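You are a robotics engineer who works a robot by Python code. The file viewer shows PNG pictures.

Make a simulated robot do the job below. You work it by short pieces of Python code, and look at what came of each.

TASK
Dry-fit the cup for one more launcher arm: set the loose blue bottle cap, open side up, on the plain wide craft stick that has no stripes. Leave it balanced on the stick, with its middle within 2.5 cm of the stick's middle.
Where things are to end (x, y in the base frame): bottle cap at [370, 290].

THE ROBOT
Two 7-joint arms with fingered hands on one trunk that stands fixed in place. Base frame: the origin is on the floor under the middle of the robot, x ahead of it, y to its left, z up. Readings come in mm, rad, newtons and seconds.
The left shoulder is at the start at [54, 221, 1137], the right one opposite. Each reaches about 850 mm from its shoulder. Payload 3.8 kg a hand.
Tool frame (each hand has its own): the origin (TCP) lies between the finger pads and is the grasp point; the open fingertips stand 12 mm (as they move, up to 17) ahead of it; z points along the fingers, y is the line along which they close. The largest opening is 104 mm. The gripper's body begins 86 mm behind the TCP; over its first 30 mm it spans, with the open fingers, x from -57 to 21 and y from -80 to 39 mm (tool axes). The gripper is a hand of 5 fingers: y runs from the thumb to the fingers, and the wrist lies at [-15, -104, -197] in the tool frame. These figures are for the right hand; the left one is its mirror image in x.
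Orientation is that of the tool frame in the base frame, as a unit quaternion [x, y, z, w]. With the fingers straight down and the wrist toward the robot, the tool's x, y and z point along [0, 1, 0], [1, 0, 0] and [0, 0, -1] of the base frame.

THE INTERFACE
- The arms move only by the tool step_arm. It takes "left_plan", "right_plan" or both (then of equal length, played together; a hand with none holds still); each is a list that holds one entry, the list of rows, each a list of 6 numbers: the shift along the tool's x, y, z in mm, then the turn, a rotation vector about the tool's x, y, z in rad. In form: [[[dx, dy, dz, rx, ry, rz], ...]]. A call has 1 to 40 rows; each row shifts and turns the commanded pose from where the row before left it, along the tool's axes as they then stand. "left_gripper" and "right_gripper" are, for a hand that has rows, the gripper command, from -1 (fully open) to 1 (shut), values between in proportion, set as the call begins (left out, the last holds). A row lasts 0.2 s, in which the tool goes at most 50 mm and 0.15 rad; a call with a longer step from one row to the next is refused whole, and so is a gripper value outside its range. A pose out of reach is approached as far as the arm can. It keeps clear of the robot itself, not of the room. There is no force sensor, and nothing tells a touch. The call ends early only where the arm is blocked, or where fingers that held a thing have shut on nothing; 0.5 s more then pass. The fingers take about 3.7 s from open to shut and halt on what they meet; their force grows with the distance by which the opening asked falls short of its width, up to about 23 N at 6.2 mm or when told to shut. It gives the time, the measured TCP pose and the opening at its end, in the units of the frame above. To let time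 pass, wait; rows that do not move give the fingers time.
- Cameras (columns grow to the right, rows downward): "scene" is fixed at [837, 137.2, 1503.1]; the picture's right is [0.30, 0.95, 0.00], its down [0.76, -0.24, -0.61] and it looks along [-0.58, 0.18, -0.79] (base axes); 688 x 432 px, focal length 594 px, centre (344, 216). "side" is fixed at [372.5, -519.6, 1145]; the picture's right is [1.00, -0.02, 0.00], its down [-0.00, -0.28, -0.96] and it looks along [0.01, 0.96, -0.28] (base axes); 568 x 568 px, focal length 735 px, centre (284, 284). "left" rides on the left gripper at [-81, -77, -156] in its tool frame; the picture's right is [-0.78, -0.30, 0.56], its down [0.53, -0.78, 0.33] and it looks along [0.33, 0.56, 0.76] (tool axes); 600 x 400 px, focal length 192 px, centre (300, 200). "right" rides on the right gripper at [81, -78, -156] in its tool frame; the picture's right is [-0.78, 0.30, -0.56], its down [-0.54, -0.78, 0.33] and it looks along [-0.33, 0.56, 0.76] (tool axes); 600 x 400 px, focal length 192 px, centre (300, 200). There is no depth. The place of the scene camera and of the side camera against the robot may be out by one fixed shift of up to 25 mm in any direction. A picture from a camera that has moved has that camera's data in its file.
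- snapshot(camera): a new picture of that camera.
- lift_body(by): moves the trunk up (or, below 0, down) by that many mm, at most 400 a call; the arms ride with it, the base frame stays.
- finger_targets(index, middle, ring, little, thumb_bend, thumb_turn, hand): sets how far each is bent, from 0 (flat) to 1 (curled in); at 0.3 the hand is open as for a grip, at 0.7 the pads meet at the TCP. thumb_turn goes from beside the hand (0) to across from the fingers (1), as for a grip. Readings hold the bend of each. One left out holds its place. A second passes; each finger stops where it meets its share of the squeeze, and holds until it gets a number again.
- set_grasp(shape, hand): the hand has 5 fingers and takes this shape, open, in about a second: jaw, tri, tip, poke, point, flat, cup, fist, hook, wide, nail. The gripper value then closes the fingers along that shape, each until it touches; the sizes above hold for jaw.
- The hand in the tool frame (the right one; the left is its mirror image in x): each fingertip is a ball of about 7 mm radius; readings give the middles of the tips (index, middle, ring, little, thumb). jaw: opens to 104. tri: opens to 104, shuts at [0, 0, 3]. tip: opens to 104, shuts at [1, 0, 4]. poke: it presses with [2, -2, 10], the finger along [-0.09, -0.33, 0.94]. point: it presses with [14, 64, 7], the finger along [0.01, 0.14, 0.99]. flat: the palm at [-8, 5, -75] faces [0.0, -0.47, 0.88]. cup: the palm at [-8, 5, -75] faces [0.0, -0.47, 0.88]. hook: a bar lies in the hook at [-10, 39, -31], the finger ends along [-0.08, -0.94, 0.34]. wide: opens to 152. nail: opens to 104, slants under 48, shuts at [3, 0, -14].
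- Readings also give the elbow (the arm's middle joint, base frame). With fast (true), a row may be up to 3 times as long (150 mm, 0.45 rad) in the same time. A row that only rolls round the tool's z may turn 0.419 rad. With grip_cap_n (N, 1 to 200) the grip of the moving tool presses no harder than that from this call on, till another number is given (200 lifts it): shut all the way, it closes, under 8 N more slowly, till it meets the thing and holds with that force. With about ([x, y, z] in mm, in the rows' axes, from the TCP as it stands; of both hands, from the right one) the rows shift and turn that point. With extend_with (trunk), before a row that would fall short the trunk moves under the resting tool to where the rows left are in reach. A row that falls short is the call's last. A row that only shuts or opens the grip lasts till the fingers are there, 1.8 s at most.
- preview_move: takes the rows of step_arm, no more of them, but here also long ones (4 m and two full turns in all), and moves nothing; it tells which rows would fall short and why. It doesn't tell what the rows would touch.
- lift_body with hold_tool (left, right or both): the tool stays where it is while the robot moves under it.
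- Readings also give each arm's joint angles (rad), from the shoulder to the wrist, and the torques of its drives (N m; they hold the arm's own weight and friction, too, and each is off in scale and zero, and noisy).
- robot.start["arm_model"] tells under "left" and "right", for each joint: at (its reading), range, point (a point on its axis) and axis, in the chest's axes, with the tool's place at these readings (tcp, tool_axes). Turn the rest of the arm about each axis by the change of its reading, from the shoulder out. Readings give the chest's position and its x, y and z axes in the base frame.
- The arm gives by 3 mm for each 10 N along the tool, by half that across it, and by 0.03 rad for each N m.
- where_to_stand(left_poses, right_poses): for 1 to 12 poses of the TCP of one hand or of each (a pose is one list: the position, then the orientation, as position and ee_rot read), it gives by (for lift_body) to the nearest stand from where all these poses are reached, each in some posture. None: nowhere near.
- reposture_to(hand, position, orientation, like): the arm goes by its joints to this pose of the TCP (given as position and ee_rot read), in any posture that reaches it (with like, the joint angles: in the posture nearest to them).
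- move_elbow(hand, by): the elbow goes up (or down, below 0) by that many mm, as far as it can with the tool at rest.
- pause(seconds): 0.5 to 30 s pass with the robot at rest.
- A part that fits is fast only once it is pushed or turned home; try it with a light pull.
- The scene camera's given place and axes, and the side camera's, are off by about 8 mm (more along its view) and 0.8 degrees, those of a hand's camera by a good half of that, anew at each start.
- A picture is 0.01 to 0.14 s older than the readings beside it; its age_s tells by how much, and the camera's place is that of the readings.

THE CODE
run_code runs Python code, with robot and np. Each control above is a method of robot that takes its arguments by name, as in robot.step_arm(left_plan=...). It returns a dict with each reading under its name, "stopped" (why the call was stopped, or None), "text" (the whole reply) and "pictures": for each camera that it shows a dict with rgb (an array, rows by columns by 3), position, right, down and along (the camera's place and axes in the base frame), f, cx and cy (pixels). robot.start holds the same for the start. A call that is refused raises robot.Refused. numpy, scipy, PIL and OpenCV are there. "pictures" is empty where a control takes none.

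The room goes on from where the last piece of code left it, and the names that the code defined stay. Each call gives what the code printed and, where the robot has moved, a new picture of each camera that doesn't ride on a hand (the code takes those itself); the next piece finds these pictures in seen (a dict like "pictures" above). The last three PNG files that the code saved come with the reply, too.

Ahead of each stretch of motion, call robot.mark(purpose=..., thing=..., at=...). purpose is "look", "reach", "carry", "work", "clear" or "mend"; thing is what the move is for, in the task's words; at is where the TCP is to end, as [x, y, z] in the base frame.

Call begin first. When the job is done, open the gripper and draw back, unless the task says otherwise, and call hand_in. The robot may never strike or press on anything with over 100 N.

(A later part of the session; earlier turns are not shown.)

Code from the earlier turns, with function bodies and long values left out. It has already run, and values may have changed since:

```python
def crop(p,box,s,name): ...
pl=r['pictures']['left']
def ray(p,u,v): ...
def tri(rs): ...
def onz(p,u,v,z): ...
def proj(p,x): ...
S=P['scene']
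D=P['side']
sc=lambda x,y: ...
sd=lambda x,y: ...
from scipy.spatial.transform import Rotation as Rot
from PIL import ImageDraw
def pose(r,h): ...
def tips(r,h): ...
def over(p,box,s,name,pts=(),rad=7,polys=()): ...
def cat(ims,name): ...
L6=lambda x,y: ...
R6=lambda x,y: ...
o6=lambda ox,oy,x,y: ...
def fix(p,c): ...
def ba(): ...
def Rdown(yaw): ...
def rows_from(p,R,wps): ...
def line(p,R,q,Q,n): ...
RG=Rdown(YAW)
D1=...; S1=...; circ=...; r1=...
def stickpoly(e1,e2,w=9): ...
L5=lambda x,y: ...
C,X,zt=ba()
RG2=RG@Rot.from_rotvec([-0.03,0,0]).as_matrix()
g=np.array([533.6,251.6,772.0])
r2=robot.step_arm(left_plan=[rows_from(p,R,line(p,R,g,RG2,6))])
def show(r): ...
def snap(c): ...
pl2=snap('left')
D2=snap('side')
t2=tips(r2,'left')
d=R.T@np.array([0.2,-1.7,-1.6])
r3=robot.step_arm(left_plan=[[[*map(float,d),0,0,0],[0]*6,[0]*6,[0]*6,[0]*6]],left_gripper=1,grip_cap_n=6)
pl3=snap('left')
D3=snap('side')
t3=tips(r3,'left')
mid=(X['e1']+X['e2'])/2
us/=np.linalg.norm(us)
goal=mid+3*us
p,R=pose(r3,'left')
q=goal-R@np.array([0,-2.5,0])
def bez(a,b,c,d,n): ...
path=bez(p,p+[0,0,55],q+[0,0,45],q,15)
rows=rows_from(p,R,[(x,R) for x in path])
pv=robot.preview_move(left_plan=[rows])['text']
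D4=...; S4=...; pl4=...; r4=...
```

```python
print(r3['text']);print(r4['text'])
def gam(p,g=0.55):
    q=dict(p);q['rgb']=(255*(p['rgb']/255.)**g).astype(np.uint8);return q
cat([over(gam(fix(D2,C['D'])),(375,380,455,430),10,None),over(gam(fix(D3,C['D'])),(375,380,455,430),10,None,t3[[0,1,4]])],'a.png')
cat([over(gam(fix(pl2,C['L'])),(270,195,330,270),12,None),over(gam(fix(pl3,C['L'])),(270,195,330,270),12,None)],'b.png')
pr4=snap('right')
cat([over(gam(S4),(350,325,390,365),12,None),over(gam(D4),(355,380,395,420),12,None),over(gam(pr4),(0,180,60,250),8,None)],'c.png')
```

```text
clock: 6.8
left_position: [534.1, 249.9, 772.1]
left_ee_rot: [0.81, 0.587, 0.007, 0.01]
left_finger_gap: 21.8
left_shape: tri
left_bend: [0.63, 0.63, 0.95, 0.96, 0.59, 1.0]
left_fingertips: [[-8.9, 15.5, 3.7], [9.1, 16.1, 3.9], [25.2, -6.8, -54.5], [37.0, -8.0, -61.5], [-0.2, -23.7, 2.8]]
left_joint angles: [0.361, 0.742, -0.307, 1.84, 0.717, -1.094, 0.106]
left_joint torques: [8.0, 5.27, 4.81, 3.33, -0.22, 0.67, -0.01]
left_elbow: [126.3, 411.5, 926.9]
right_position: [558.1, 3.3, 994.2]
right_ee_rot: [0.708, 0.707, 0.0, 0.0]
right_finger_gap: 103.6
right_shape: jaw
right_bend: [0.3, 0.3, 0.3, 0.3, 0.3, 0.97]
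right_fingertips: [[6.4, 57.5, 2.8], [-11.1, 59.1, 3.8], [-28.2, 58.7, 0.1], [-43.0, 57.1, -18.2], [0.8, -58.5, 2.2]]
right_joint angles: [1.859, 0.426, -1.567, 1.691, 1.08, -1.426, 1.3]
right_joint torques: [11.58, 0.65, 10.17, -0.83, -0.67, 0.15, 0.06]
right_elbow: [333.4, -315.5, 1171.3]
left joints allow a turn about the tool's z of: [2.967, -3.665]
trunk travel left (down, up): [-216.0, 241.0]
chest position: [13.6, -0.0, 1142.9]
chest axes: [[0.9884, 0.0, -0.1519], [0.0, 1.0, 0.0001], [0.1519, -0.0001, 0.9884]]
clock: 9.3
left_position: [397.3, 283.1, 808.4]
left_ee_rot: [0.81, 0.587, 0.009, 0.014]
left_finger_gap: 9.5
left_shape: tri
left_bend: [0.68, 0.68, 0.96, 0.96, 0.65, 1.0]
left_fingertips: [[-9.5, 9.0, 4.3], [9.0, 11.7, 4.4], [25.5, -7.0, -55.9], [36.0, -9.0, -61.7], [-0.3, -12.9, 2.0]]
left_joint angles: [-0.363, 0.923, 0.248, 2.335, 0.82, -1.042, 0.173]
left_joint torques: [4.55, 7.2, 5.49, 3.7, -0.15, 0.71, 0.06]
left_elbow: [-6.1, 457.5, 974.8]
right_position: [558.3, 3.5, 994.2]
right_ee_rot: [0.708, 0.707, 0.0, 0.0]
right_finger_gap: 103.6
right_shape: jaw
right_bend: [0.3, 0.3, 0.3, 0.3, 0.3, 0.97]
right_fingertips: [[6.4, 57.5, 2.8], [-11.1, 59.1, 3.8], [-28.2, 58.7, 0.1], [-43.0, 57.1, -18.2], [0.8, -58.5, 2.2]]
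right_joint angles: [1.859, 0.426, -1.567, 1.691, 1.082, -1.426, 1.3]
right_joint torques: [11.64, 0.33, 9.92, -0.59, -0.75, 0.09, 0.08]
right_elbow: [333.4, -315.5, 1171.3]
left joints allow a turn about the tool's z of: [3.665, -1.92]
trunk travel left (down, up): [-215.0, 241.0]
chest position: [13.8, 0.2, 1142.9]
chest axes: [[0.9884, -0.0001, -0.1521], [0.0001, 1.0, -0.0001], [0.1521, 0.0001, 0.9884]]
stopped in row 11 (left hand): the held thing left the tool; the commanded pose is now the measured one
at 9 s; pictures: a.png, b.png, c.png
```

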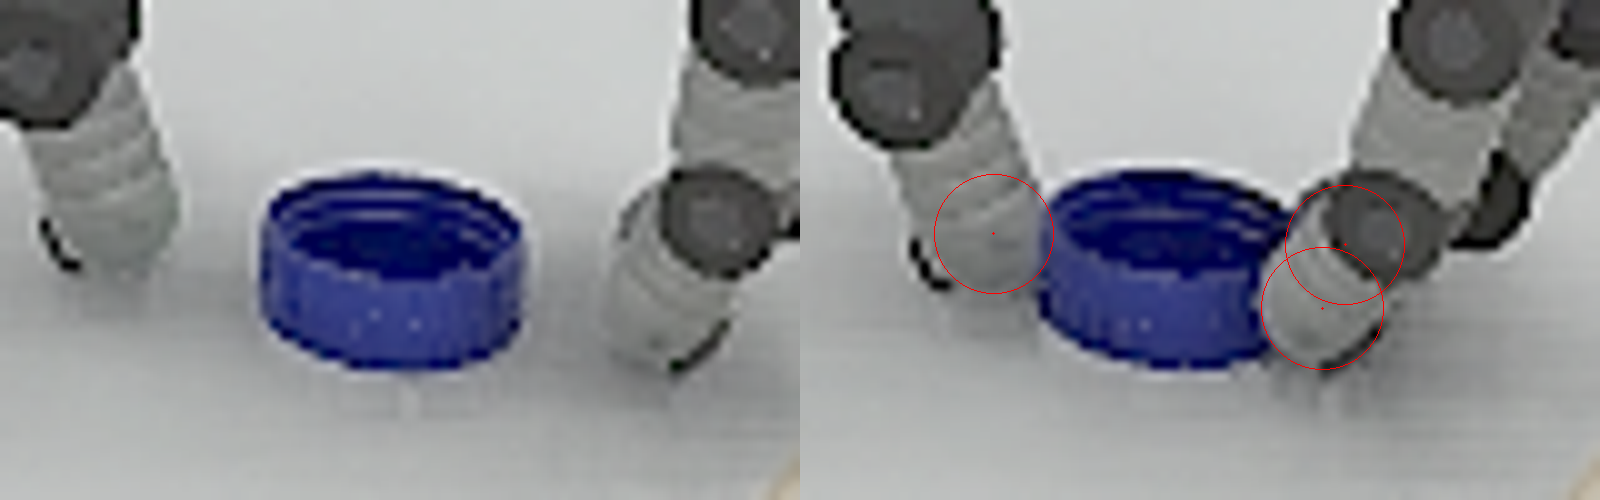

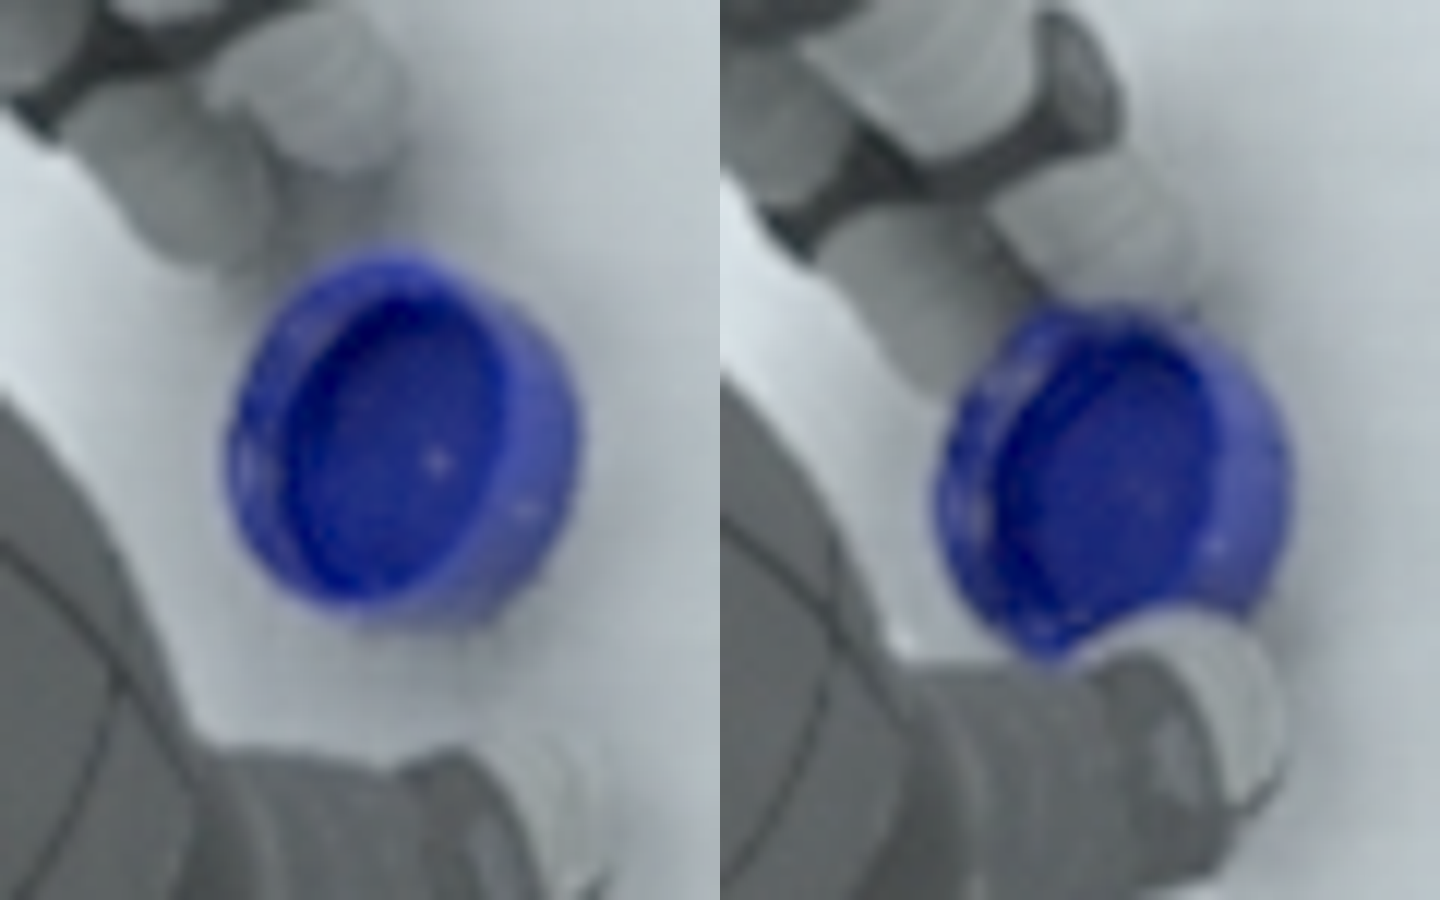

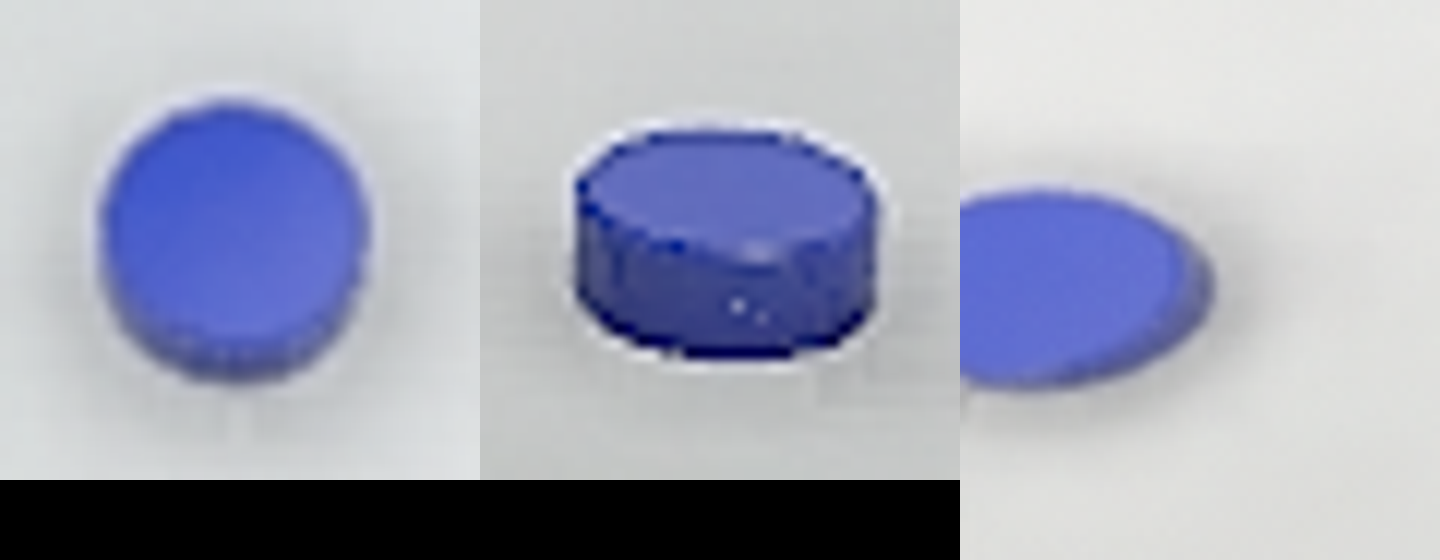

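```python
Sf=fix(S,C['S']);Df=fix(D,C['D']);Lf=fix(pl,C['L']);L4=fix(pl4,C['L'])
uS=(350+233/12,325+225/12);uD=(355+(726-480)/12,380+192/12)
print(tri([ray(Sf,*uS),ray(Df,*uD)]),onz(Sf,*uS,772),onz(Df,*uD,772))
E=np.array([onz(Lf,1015/2,300/2,760),onz(Lf,922/2,800/2,760),onz(L4,240+744/6,140,760),onz(L4,240+780/6,140+1015/6,760),onz(Sf,*sc(405,0),760),onz(Sf,*sc(0,655),760)])
print(E)
def Rt(yaw,a): return Rdown(yaw)@Rot.from_euler('y',a,degrees=True).as_matrix()
c2=onz(Sf,*uS,772)
p,R=pose(r4,'left')
for yaw in [0,-15,-25,-35,-45,-55]:
    f=lambda a,h:(np.array([c2[0],c2[1],760+h])-Rt(yaw,a)@[0,0,3],Rt(yaw,a))
    wps=[f(30,50),f(65,40),f(65,8),f(30,19),f(0,19),f(-25,17),f(-40,17),f(-55,17)]
    print(yaw,robot.preview_move(left_plan=[rows_from(p,R,wps)])['text'].split('\n')[0])
```

```text
(array([491.44, 271.74, 771.48]), [0.18077422834853082, 0.18077422834859178]) [491.86 271.56 772.  ] [491.14 270.86 772.  ]
[[442.36 166.66 760.  ]
 [168.12 437.07 760.  ]
 [452.75 157.27 760.  ]
 [318.27 290.01 760.  ]
 [296.93 311.44 760.  ]
 [468.56 139.89 760.  ]]
0 every row is in reach
-15 every row is in reach
-25 every row is in reach
-35 every row is in reach
-45 every row is in reach
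-55 every row is in reach
at 9 s; pictures: scene, side
```

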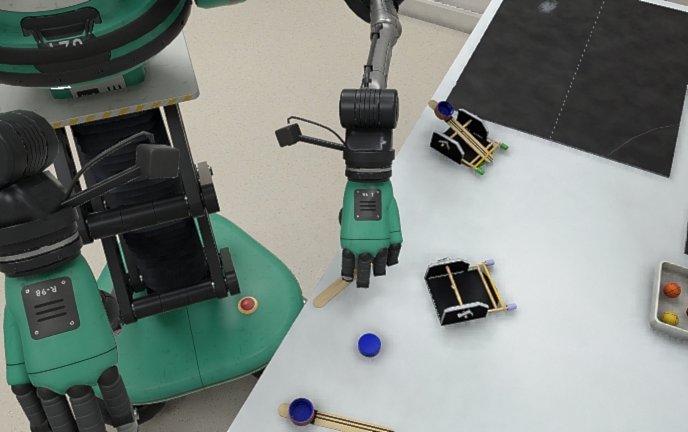

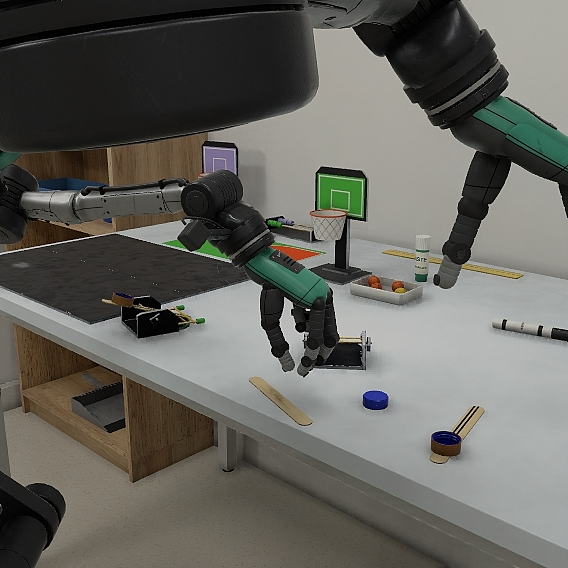

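```python
p1,R1=pose(r1,'left')
cb,e=tri([ray(Sf,289,218),ray(Df,332,224)]);print('cam body',R1.T@(cb-p1),e)
cb,e=tri([ray(Sf,385,188),ray(Df,335,187)]);print('J6',R1.T@(cb-p1),e)
print('frame top',tri([ray(Sf,*o6(415,245,182,392)),ray(Df,*o6(295,320,415,95))]),tri([ray(Sf,*o6(415,245,380,352)),ray(Df,*o6(295,320,415,62))]))
hp={'cam':((-88,-89,-172),30),'wrist':((15,-104,-197),42),'J6':((15,-142,-236),50),'palmL':((48,-35,-125),12),'palmL2':((48,20,-85),12),'litPIP':((46,25,-50),9),'ringPIP':((29,25,-36),9),'midPIP':((12,25,-33),9),'idxMCP':((-10,32,-72),12),'thenar':((-5,-35,-95),19),'thMCP':((0,-42,-55),12)}
def boxdist(x):
    lo=np.array([404,376,760]);hi=np.array([508,450,800]);return np.linalg.norm(np.maximum(0,np.maximum(lo-x,x-hi)))
def tabdist(x):
    out=max(0,(608.5-x[0]-x[1])/2**.5);return np.hypot(out,max(0,x[2]-760))
c2=np.array([491.4,271.6,772])
def fp(yaw,a,h): 
    Q=Rt(yaw,a);return np.array([c2[0],c2[1],760+h])-Q@[0,0,3],Q
for yaw in [-30,-45,-55]:
  for a,h in [(68,8),(62,8),(-25,16),(-45,16),(-52,16)]:
    q,Q=fp(yaw,a,h)
    dt={k:round(tabdist(q+Q@v)-rr) for k,(v,rr) in hp.items()};db={k:round(boxdist(q+Q@v)-rr) for k,(v,rr) in hp.items()}
    print(yaw,a,sorted(dt.items(),key=lambda t:t[1])[:4],sorted(db.items(),key=lambda t:t[1])[:2])
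im=over(gam(fix(D1,C['D']),.7),(290,150,490,390),5,None);d=ImageDraw.Draw(im)
im2=over(gam(fix(S1,C['S']),.7),(265,160,435,405),5,None);d2=ImageDraw.Draw(im2)
for k,(v,rr) in hp.items():
    x=p1+R1@v
    for F,dd,o in [(Df,d,(290,150)),(Sf,d2,(265,160))]:
        u=(proj(F,x)-o)*5;s=rr*F['f']/((x-F['position'])@F['along'])*5
        dd.ellipse([u[0]-s,u[1]-s,u[0]+s,u[1]+s],outline='red')
cat([im,im2],'a.png')
```

```text
cam body [ -85.76  -83.97 -176.16] [1.0994480889543843, 1.099448088954311]
J6 [  17.14 -105.57 -197.87] [2.0804925805849765, 2.08049258058503]
frame top (array([491.58, 376.88, 807.51]), [2.2554572303039024, 2.2554572303040086]) (array([495.37, 424.7 , 799.39]), [0.5357971651157762, 0.5357971651158191])
-30 68 [('idxMCP', 15), ('thMCP', 18), ('thenar', 21), ('midPIP', 24)] [('thMCP', 118), ('ringPIP', 130)]
-30 62 [('idxMCP', 22), ('thMCP', 23), ('midPIP', 26), ('thenar', 31)] [('thMCP', 116), ('ringPIP', 126)]
-30 -25 [('ringPIP', 30), ('midPIP', 35), ('litPIP', 36), ('thMCP', 57)] [('thMCP', 56), ('palmL2', 58)]
-30 -45 [('litPIP', 12), ('ringPIP', 14), ('midPIP', 24), ('palmL2', 32)] [('palmL', 24), ('thenar', 38)]
-30 -52 [('litPIP', 3), ('ringPIP', 8), ('palmL2', 20), ('midPIP', 20)] [('palmL', 13), ('thenar', 27)]
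-45 68 [('idxMCP', 15), ('thMCP', 18), ('thenar', 21), ('midPIP', 24)] [('thMCP', 101), ('thenar', 126)]
-45 62 [('idxMCP', 22), ('thMCP', 23), ('midPIP', 26), ('thenar', 31)] [('thMCP', 99), ('thenar', 124)]
-45 -25 [('ringPIP', 30), ('midPIP', 35), ('litPIP', 36), ('thMCP', 57)] [('thMCP', 52), ('palmL', 66)]
-45 -45 [('litPIP', 12), ('ringPIP', 14), ('midPIP', 24), ('palmL2', 32)] [('thMCP', 37), ('thenar', 40)]
-45 -52 [('litPIP', 3), ('ringPIP', 8), ('palmL2', 20), ('midPIP', 20)] [('thenar', 31), ('thMCP', 32)]
-55 68 [('idxMCP', 15), ('thMCP', 18), ('thenar', 21), ('midPIP', 24)] [('thMCP', 89), ('thenar', 110)]
-55 62 [('idxMCP', 22), ('thMCP', 23), ('midPIP', 26), ('thenar', 31)] [('thMCP', 87), ('thenar', 108)]
-55 -25 [('ringPIP', 30), ('midPIP', 35), ('litPIP', 36), ('thMCP', 57)] [('thMCP', 51), ('thenar', 67)]
-55 -45 [('litPIP', 12), ('ringPIP', 14), ('midPIP', 24), ('palmL2', 32)] [('thMCP', 37), ('thenar', 45)]
-55 -52 [('litPIP', 3), ('ringPIP', 8), ('palmL2', 20), ('midPIP', 20)] [('thMCP', 33), ('thenar', 38)]
at 9 s; pictures: a.png
```

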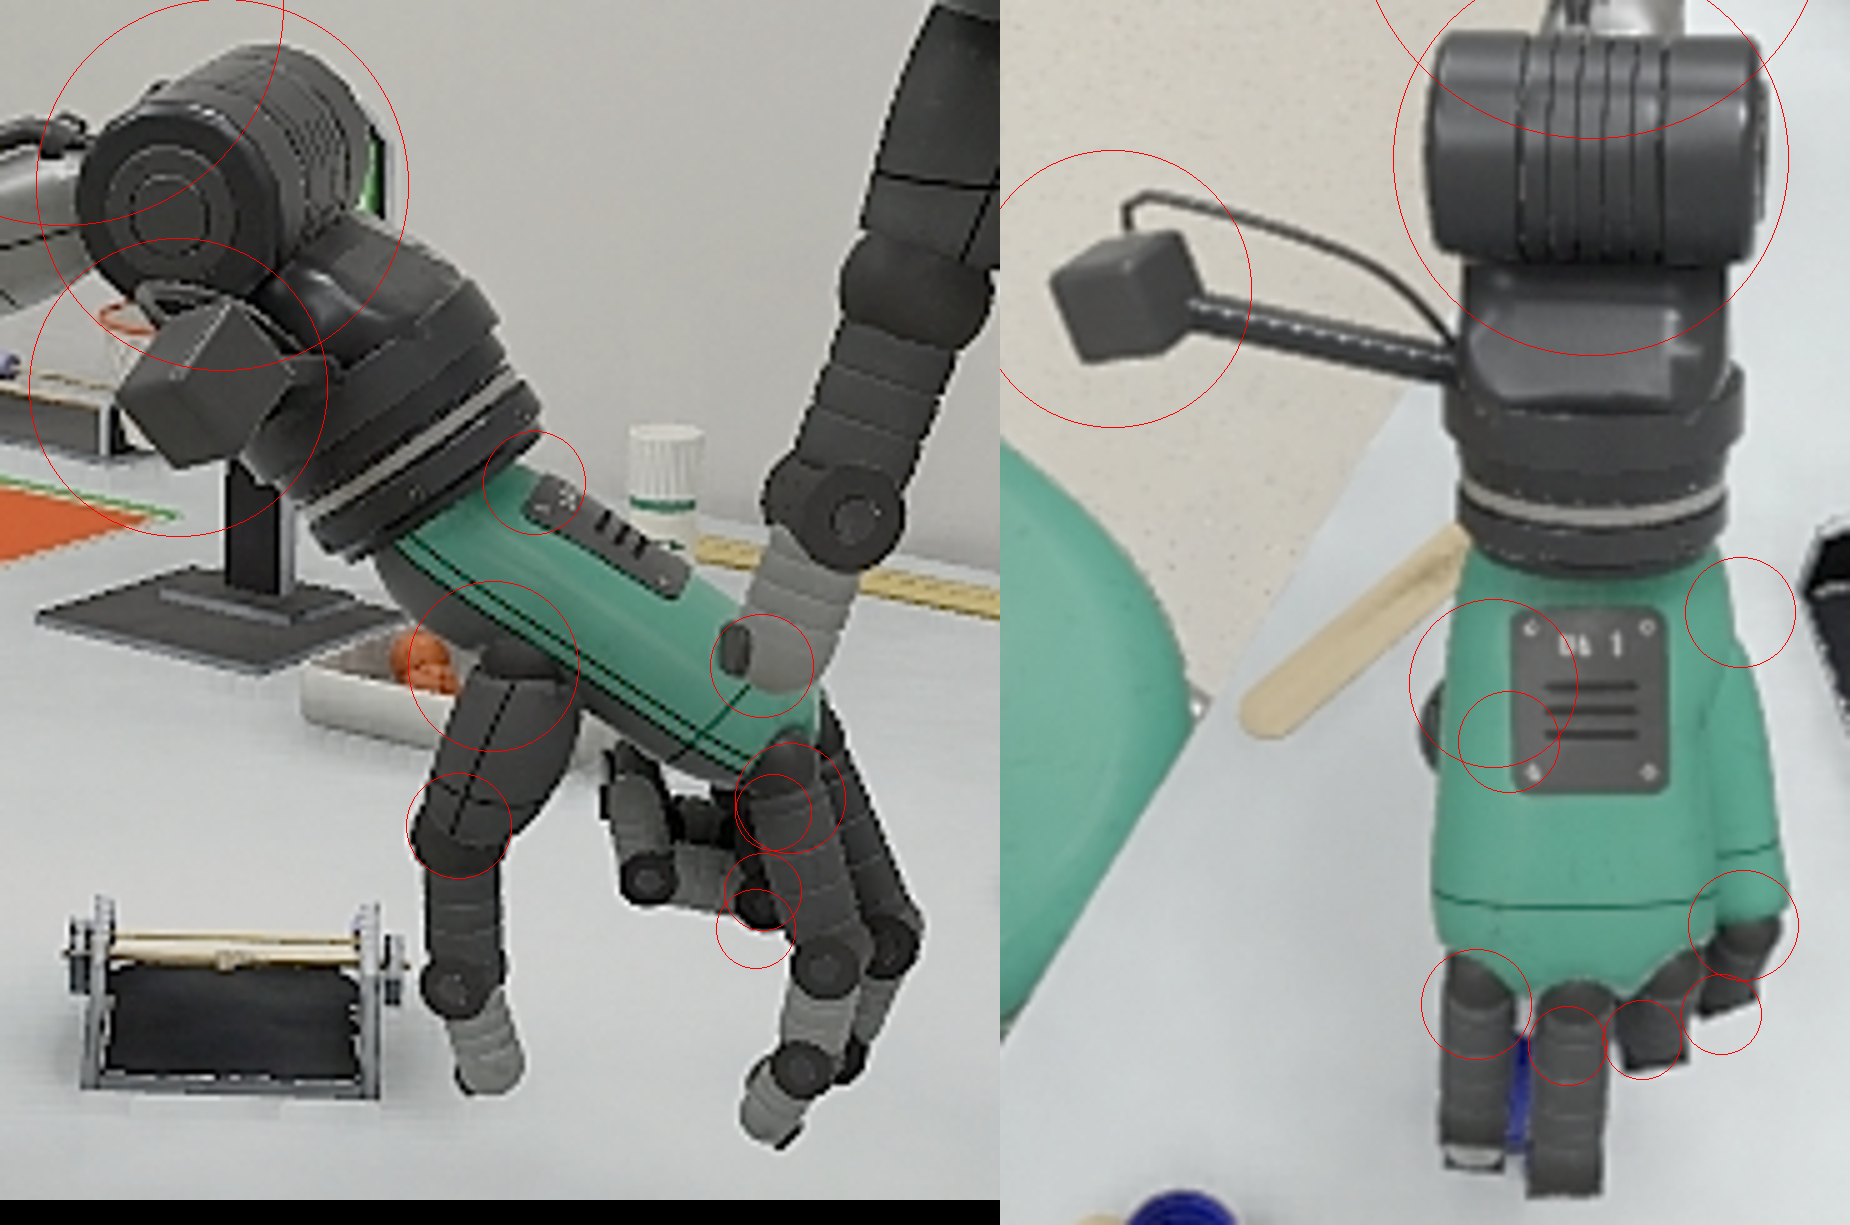

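```python
YF=-42;A0=65
q,Q=fp(YF,A0,28)
robot.mark(purpose='mend',thing='loose blue bottle cap',at=fp(YF,A0,8)[0].round(1).tolist())
r=robot.set_grasp(shape='tip',hand='left');show(r)
p,R=pose(r,'left')
wps=line(p,R,q,Q,14)
print('min clear',min(tabdist(a+B@v)-rr for a,B in wps for v,rr in hp.values()),min(boxdist(a+B@v)-rr for a,B in wps for v,rr in hp.values()))
rows=rows_from(p,R,wps)
pv=robot.preview_move(left_plan=[rows])['text'];print(pv)
gv=lambda w:1-2*w/104
def cyl(c,top=772,bot=760): return [circ([c[0],c[1],top],15.3),circ([c[0],c[1],bot],15.3)]
def views(r,c,polys=(),marks=True,sz=40):
    out={k:fix(snap(k),C[cc]) for k,cc in [('left','L'),('side','D'),('scene','S')]}
    t=tips(r,'left')[[0,4]] if marks else ()
    for k,n in zip(out,'abc'):
        u=proj(out[k],c).round().astype(int);box=(int(u[0]-sz-10),int(u[1]-sz-5),int(u[0]+sz+10),int(u[1]+sz+5))
        over(gam(out[k],.75),box,10,n+'.png',t,polys=polys)
    return out
if 'every row is in reach' in pv:
    r5=robot.step_arm(left_plan=[rows],left_gripper=gv(44),grip_cap_n=10);show(r5);print(r5['left_joint angles'],q)
    cmd=(q,Q)
    V5=views(r5,c2,cyl(c2))
```

```text
stopped None
left_position [397.3, 283.3, 808.1]
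left_ee_rot [0.81, 0.587, 0.008, 0.011]
left_finger_gap 96.7
left_bend [0.32, 0.92, 0.95, 0.96, 0.32, 0.98]
left_fingertips [[-2.9, 55.1, 3.6], [8.9, -4.9, -44.0], [25.5, -7.0, -55.9], [36.0, -9.0, -61.7], [0.5, -55.8, 2.7]]
left_joint torques [4.34, 7.01, 5.82, 3.75, -0.08, 0.82, 0.03]
left_elbow [-5.2, 457.0, 976.1]
[[448.83 263.37 806.  ]
 [394.28 293.65 851.95]
 [397.14 310.18 863.79]
 [398.36 320.83 869.53]
 [344.52 301.12 803.88]]
min clear 38.6332917601859 73.59001364740998
every row is in reach
left fingertips at the last pose, as now bent (base frame): [[533.0, 234.0, 789.0], [461.0, 245.0, 818.0], [458.0, 244.0, 837.0], [456.0, 245.0, 849.0], [448.0, 310.0, 790.0]]
stopped None
left_position [489.4, 269.7, 790.9]
left_ee_rot [0.769, 0.345, 0.493, -0.217]
left_finger_gap 44.5
left_bend [0.53, 0.93, 0.95, 0.96, 0.53, 1.0]
left_fingertips [[0.4, 28.2, 3.9], [8.9, -3.5, -46.8], [25.5, -7.0, -55.9], [36.0, -9.0, -61.7], [0.7, -29.7, 2.5]]
left_joint torques [6.0, 4.94, 4.98, 5.69, -0.71, 0.25, 0.03]
left_elbow [38.7, 413.7, 919.3]
[[512.87 253.62 789.81]
 [460.79 243.33 818.61]
 [457.24 244.79 837.48]
 [455.12 245.55 849.43]
 [469.01 291.44 790.29]]
[-0.03, 0.775, -0.48, 2.149, -0.595, -0.904, 0.019] [489.58 269.58 789.27]
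at 14 s; pictures: scene, side, a.png, b.png, c.png
```

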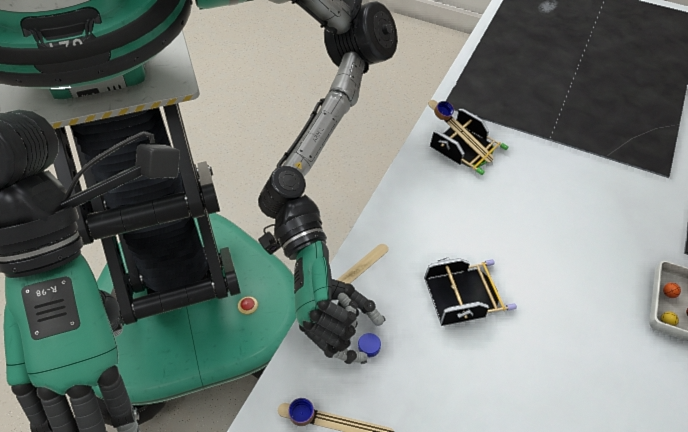

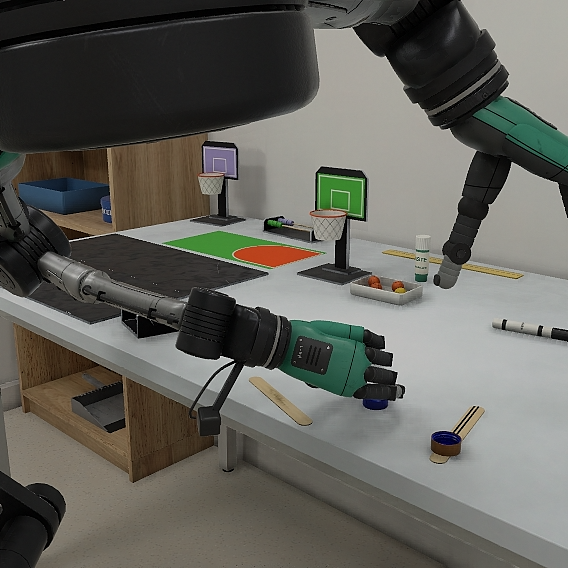

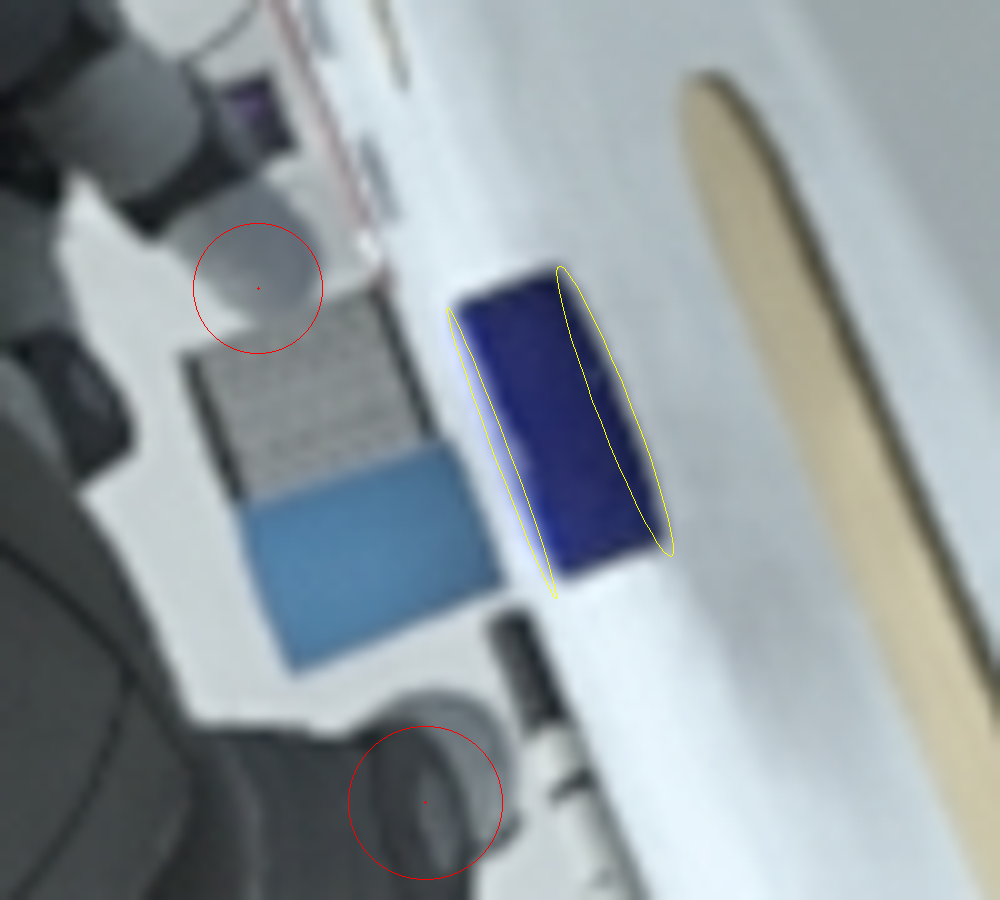

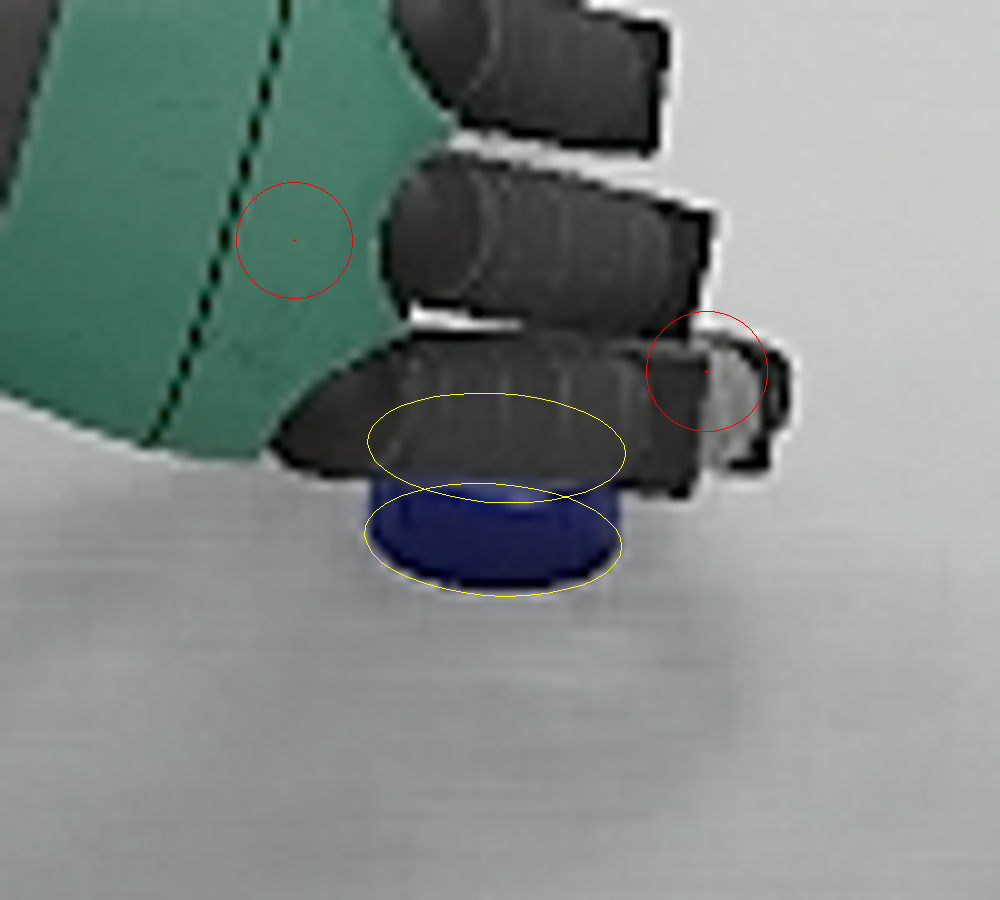

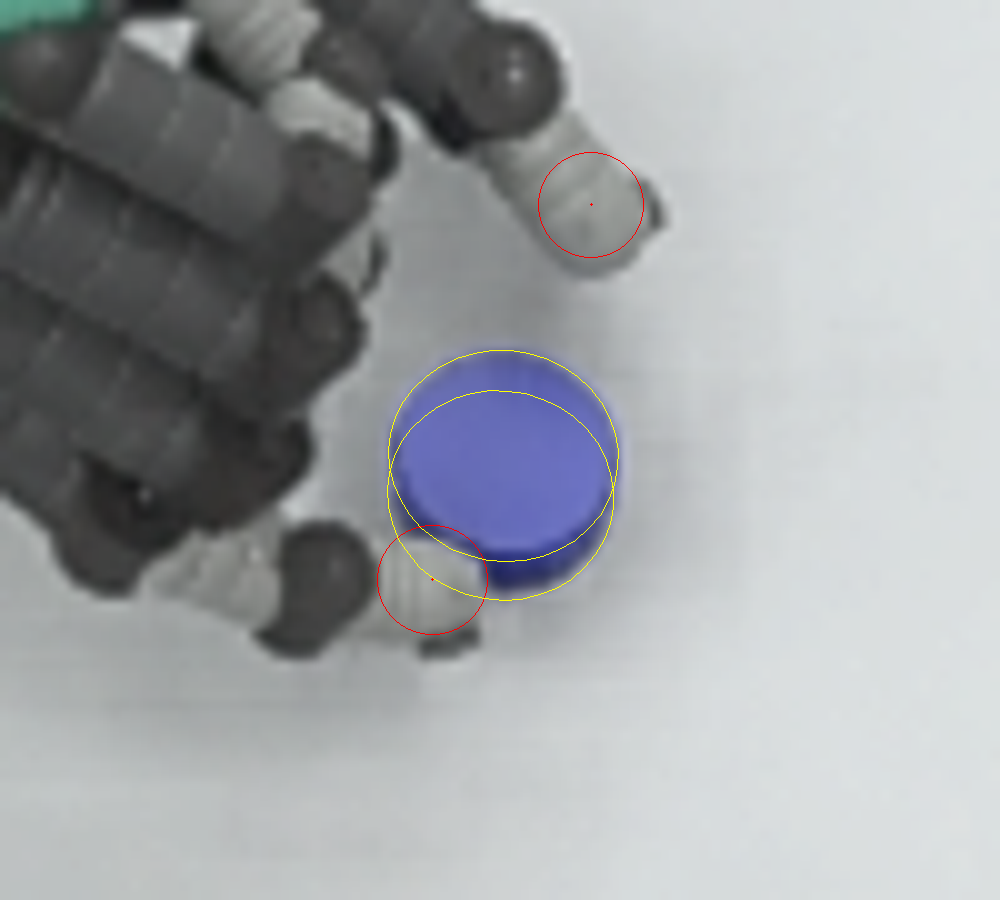

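```python
def go(wps,**kw):
    global cmd
    r=robot.step_arm(left_plan=[rows_from(cmd[0],cmd[1],wps)],**kw)
    cmd=(np.array(wps[-1][0],float),wps[-1][1]) if r['stopped'] is None else pose(r,'left')
    show(r);print('cmd',cmd[0],'rot err',Rot.from_matrix(cmd[1].T@pose(r,'left')[1]).as_rotvec()*57.3,'clock',r['clock'])
    return r
lean=Rdown(YF)[:,0];clos=Rdown(YF)[:,1]
dR=Rot.from_rotvec(0.009*lean).as_matrix();print((dR@clos)[2]*58)
q=cmd[0]+[0,0,-21.6];Q=dR@cmd[1]
robot.mark(purpose='mend',thing='loose blue bottle cap',at=q.round(1).tolist())
r6=go(line(cmd[0],cmd[1],q,Q,5))
V6=views(r6,c2,cyl(c2,771.3,760.3))
```

```text
-0.5219929530285403
stopped None
left_position [490.8, 269.4, 769.2]
left_ee_rot [0.769, 0.341, 0.493, -0.221]
left_finger_gap 44.5
left_bend [0.53, 0.93, 0.95, 0.96, 0.53, 1.0]
left_fingertips [[0.4, 28.2, 3.9], [8.9, -3.5, -46.8], [25.5, -7.0, -55.9], [36.0, -9.0, -61.7], [0.7, -29.7, 2.5]]
left_joint torques [4.96, 3.81, 4.11, 5.74, -0.8, 0.2, 0.04]
left_elbow [37.1, 408.4, 910.5]
[[514.23 253.28 767.84]
 [462.26 242.82 796.77]
 [458.79 244.09 815.67]
 [456.73 244.73 827.63]
 [470.46 291.19 768.91]]
cmd [489.58 269.58 767.67] rot err [-0.16  0.42 -0.26] clock 15.3
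at 15 s; pictures: scene, side, a.png, b.png, c.png
```

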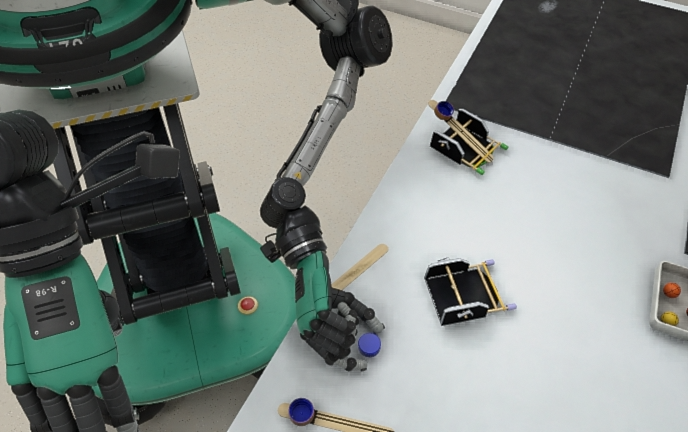

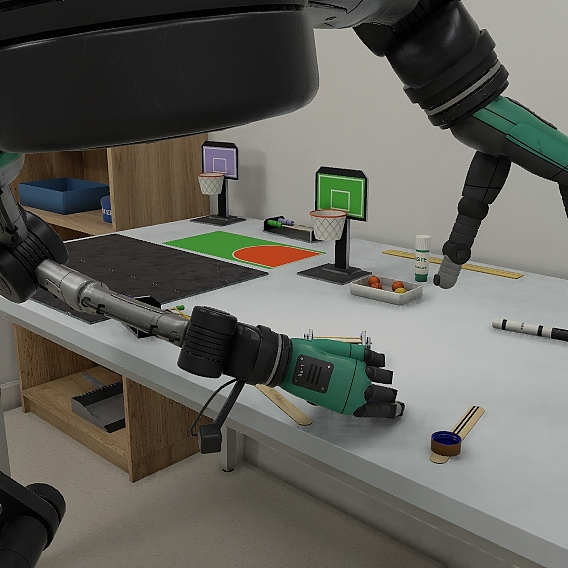

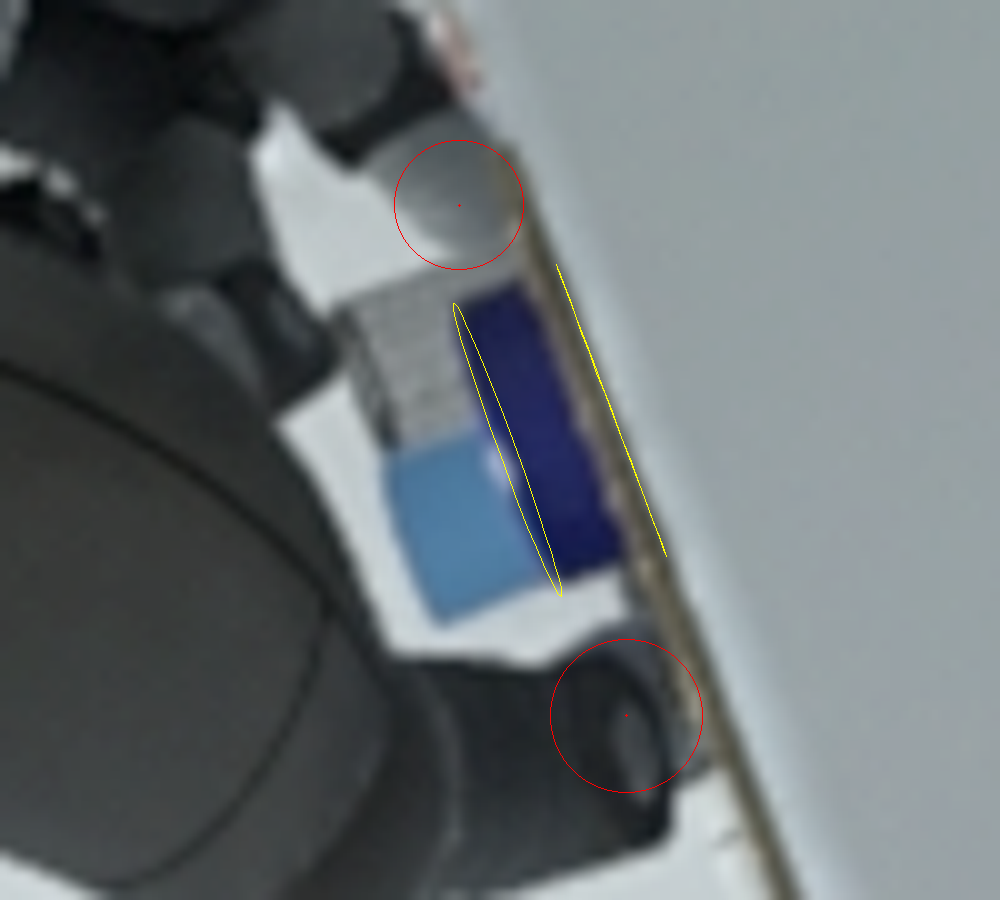

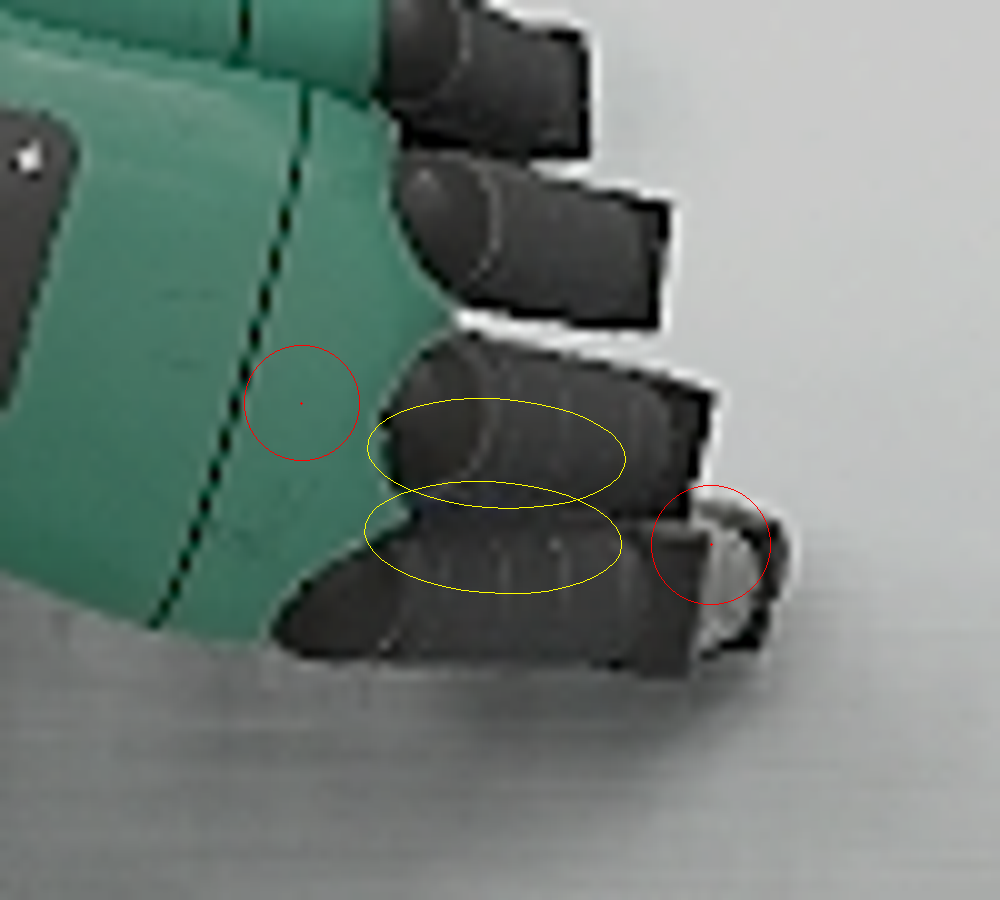

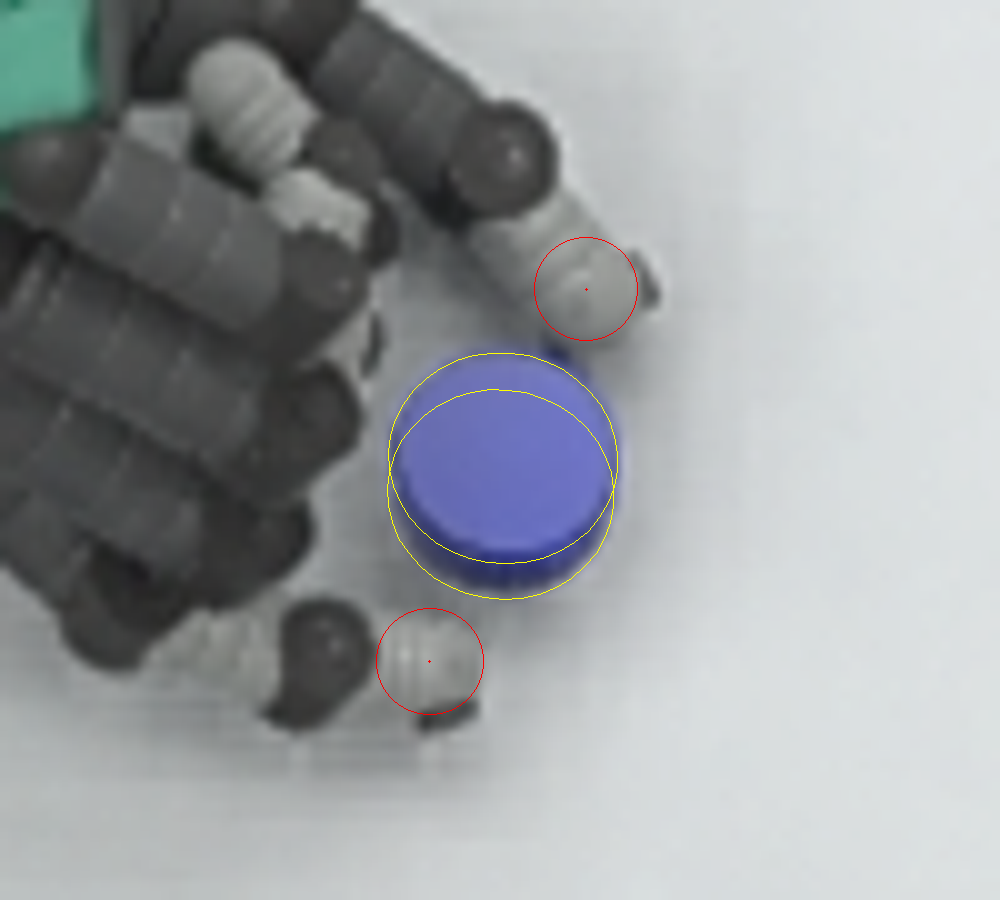

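```python
q=cmd[0]-0.7*lean
robot.mark(purpose='mend',thing='loose blue bottle cap',at=q.round(1).tolist())
r7=go([(q,cmd[1])]*5,left_gripper=gv(26.5),grip_cap_n=3)
V7=views(r7,c2,cyl(c2,771.3,760.3))
```

```text
stopped None
left_position [490.7, 269.4, 769.1]
left_ee_rot [0.769, 0.342, 0.492, -0.221]
left_finger_gap 29.7
left_bend [0.59, 0.96, 0.99, 0.99, 0.59, 1.0]
left_fingertips [[0.9, 21.3, 4.1], [9.4, -3.8, -53.6], [24.8, -5.9, -60.7], [36.7, -7.2, -66.1], [0.6, -20.9, 3.0]]
left_joint torques [5.49, 4.26, 4.43, 5.54, -0.74, 0.31, 0.06]
left_elbow [37.1, 408.4, 910.5]
[[509.29 258.22 768.13]
 [458.04 238.56 800.04]
 [456.5  239.91 817.01]
 [455.61 240.8  830.08]
 [477.14 285.58 768.46]]
cmd [489.11 269.06 767.67] rot err [-0.07  0.31 -0.32] clock 17.1
at 17 s; pictures: scene, side, a.png, b.png, c.png
```

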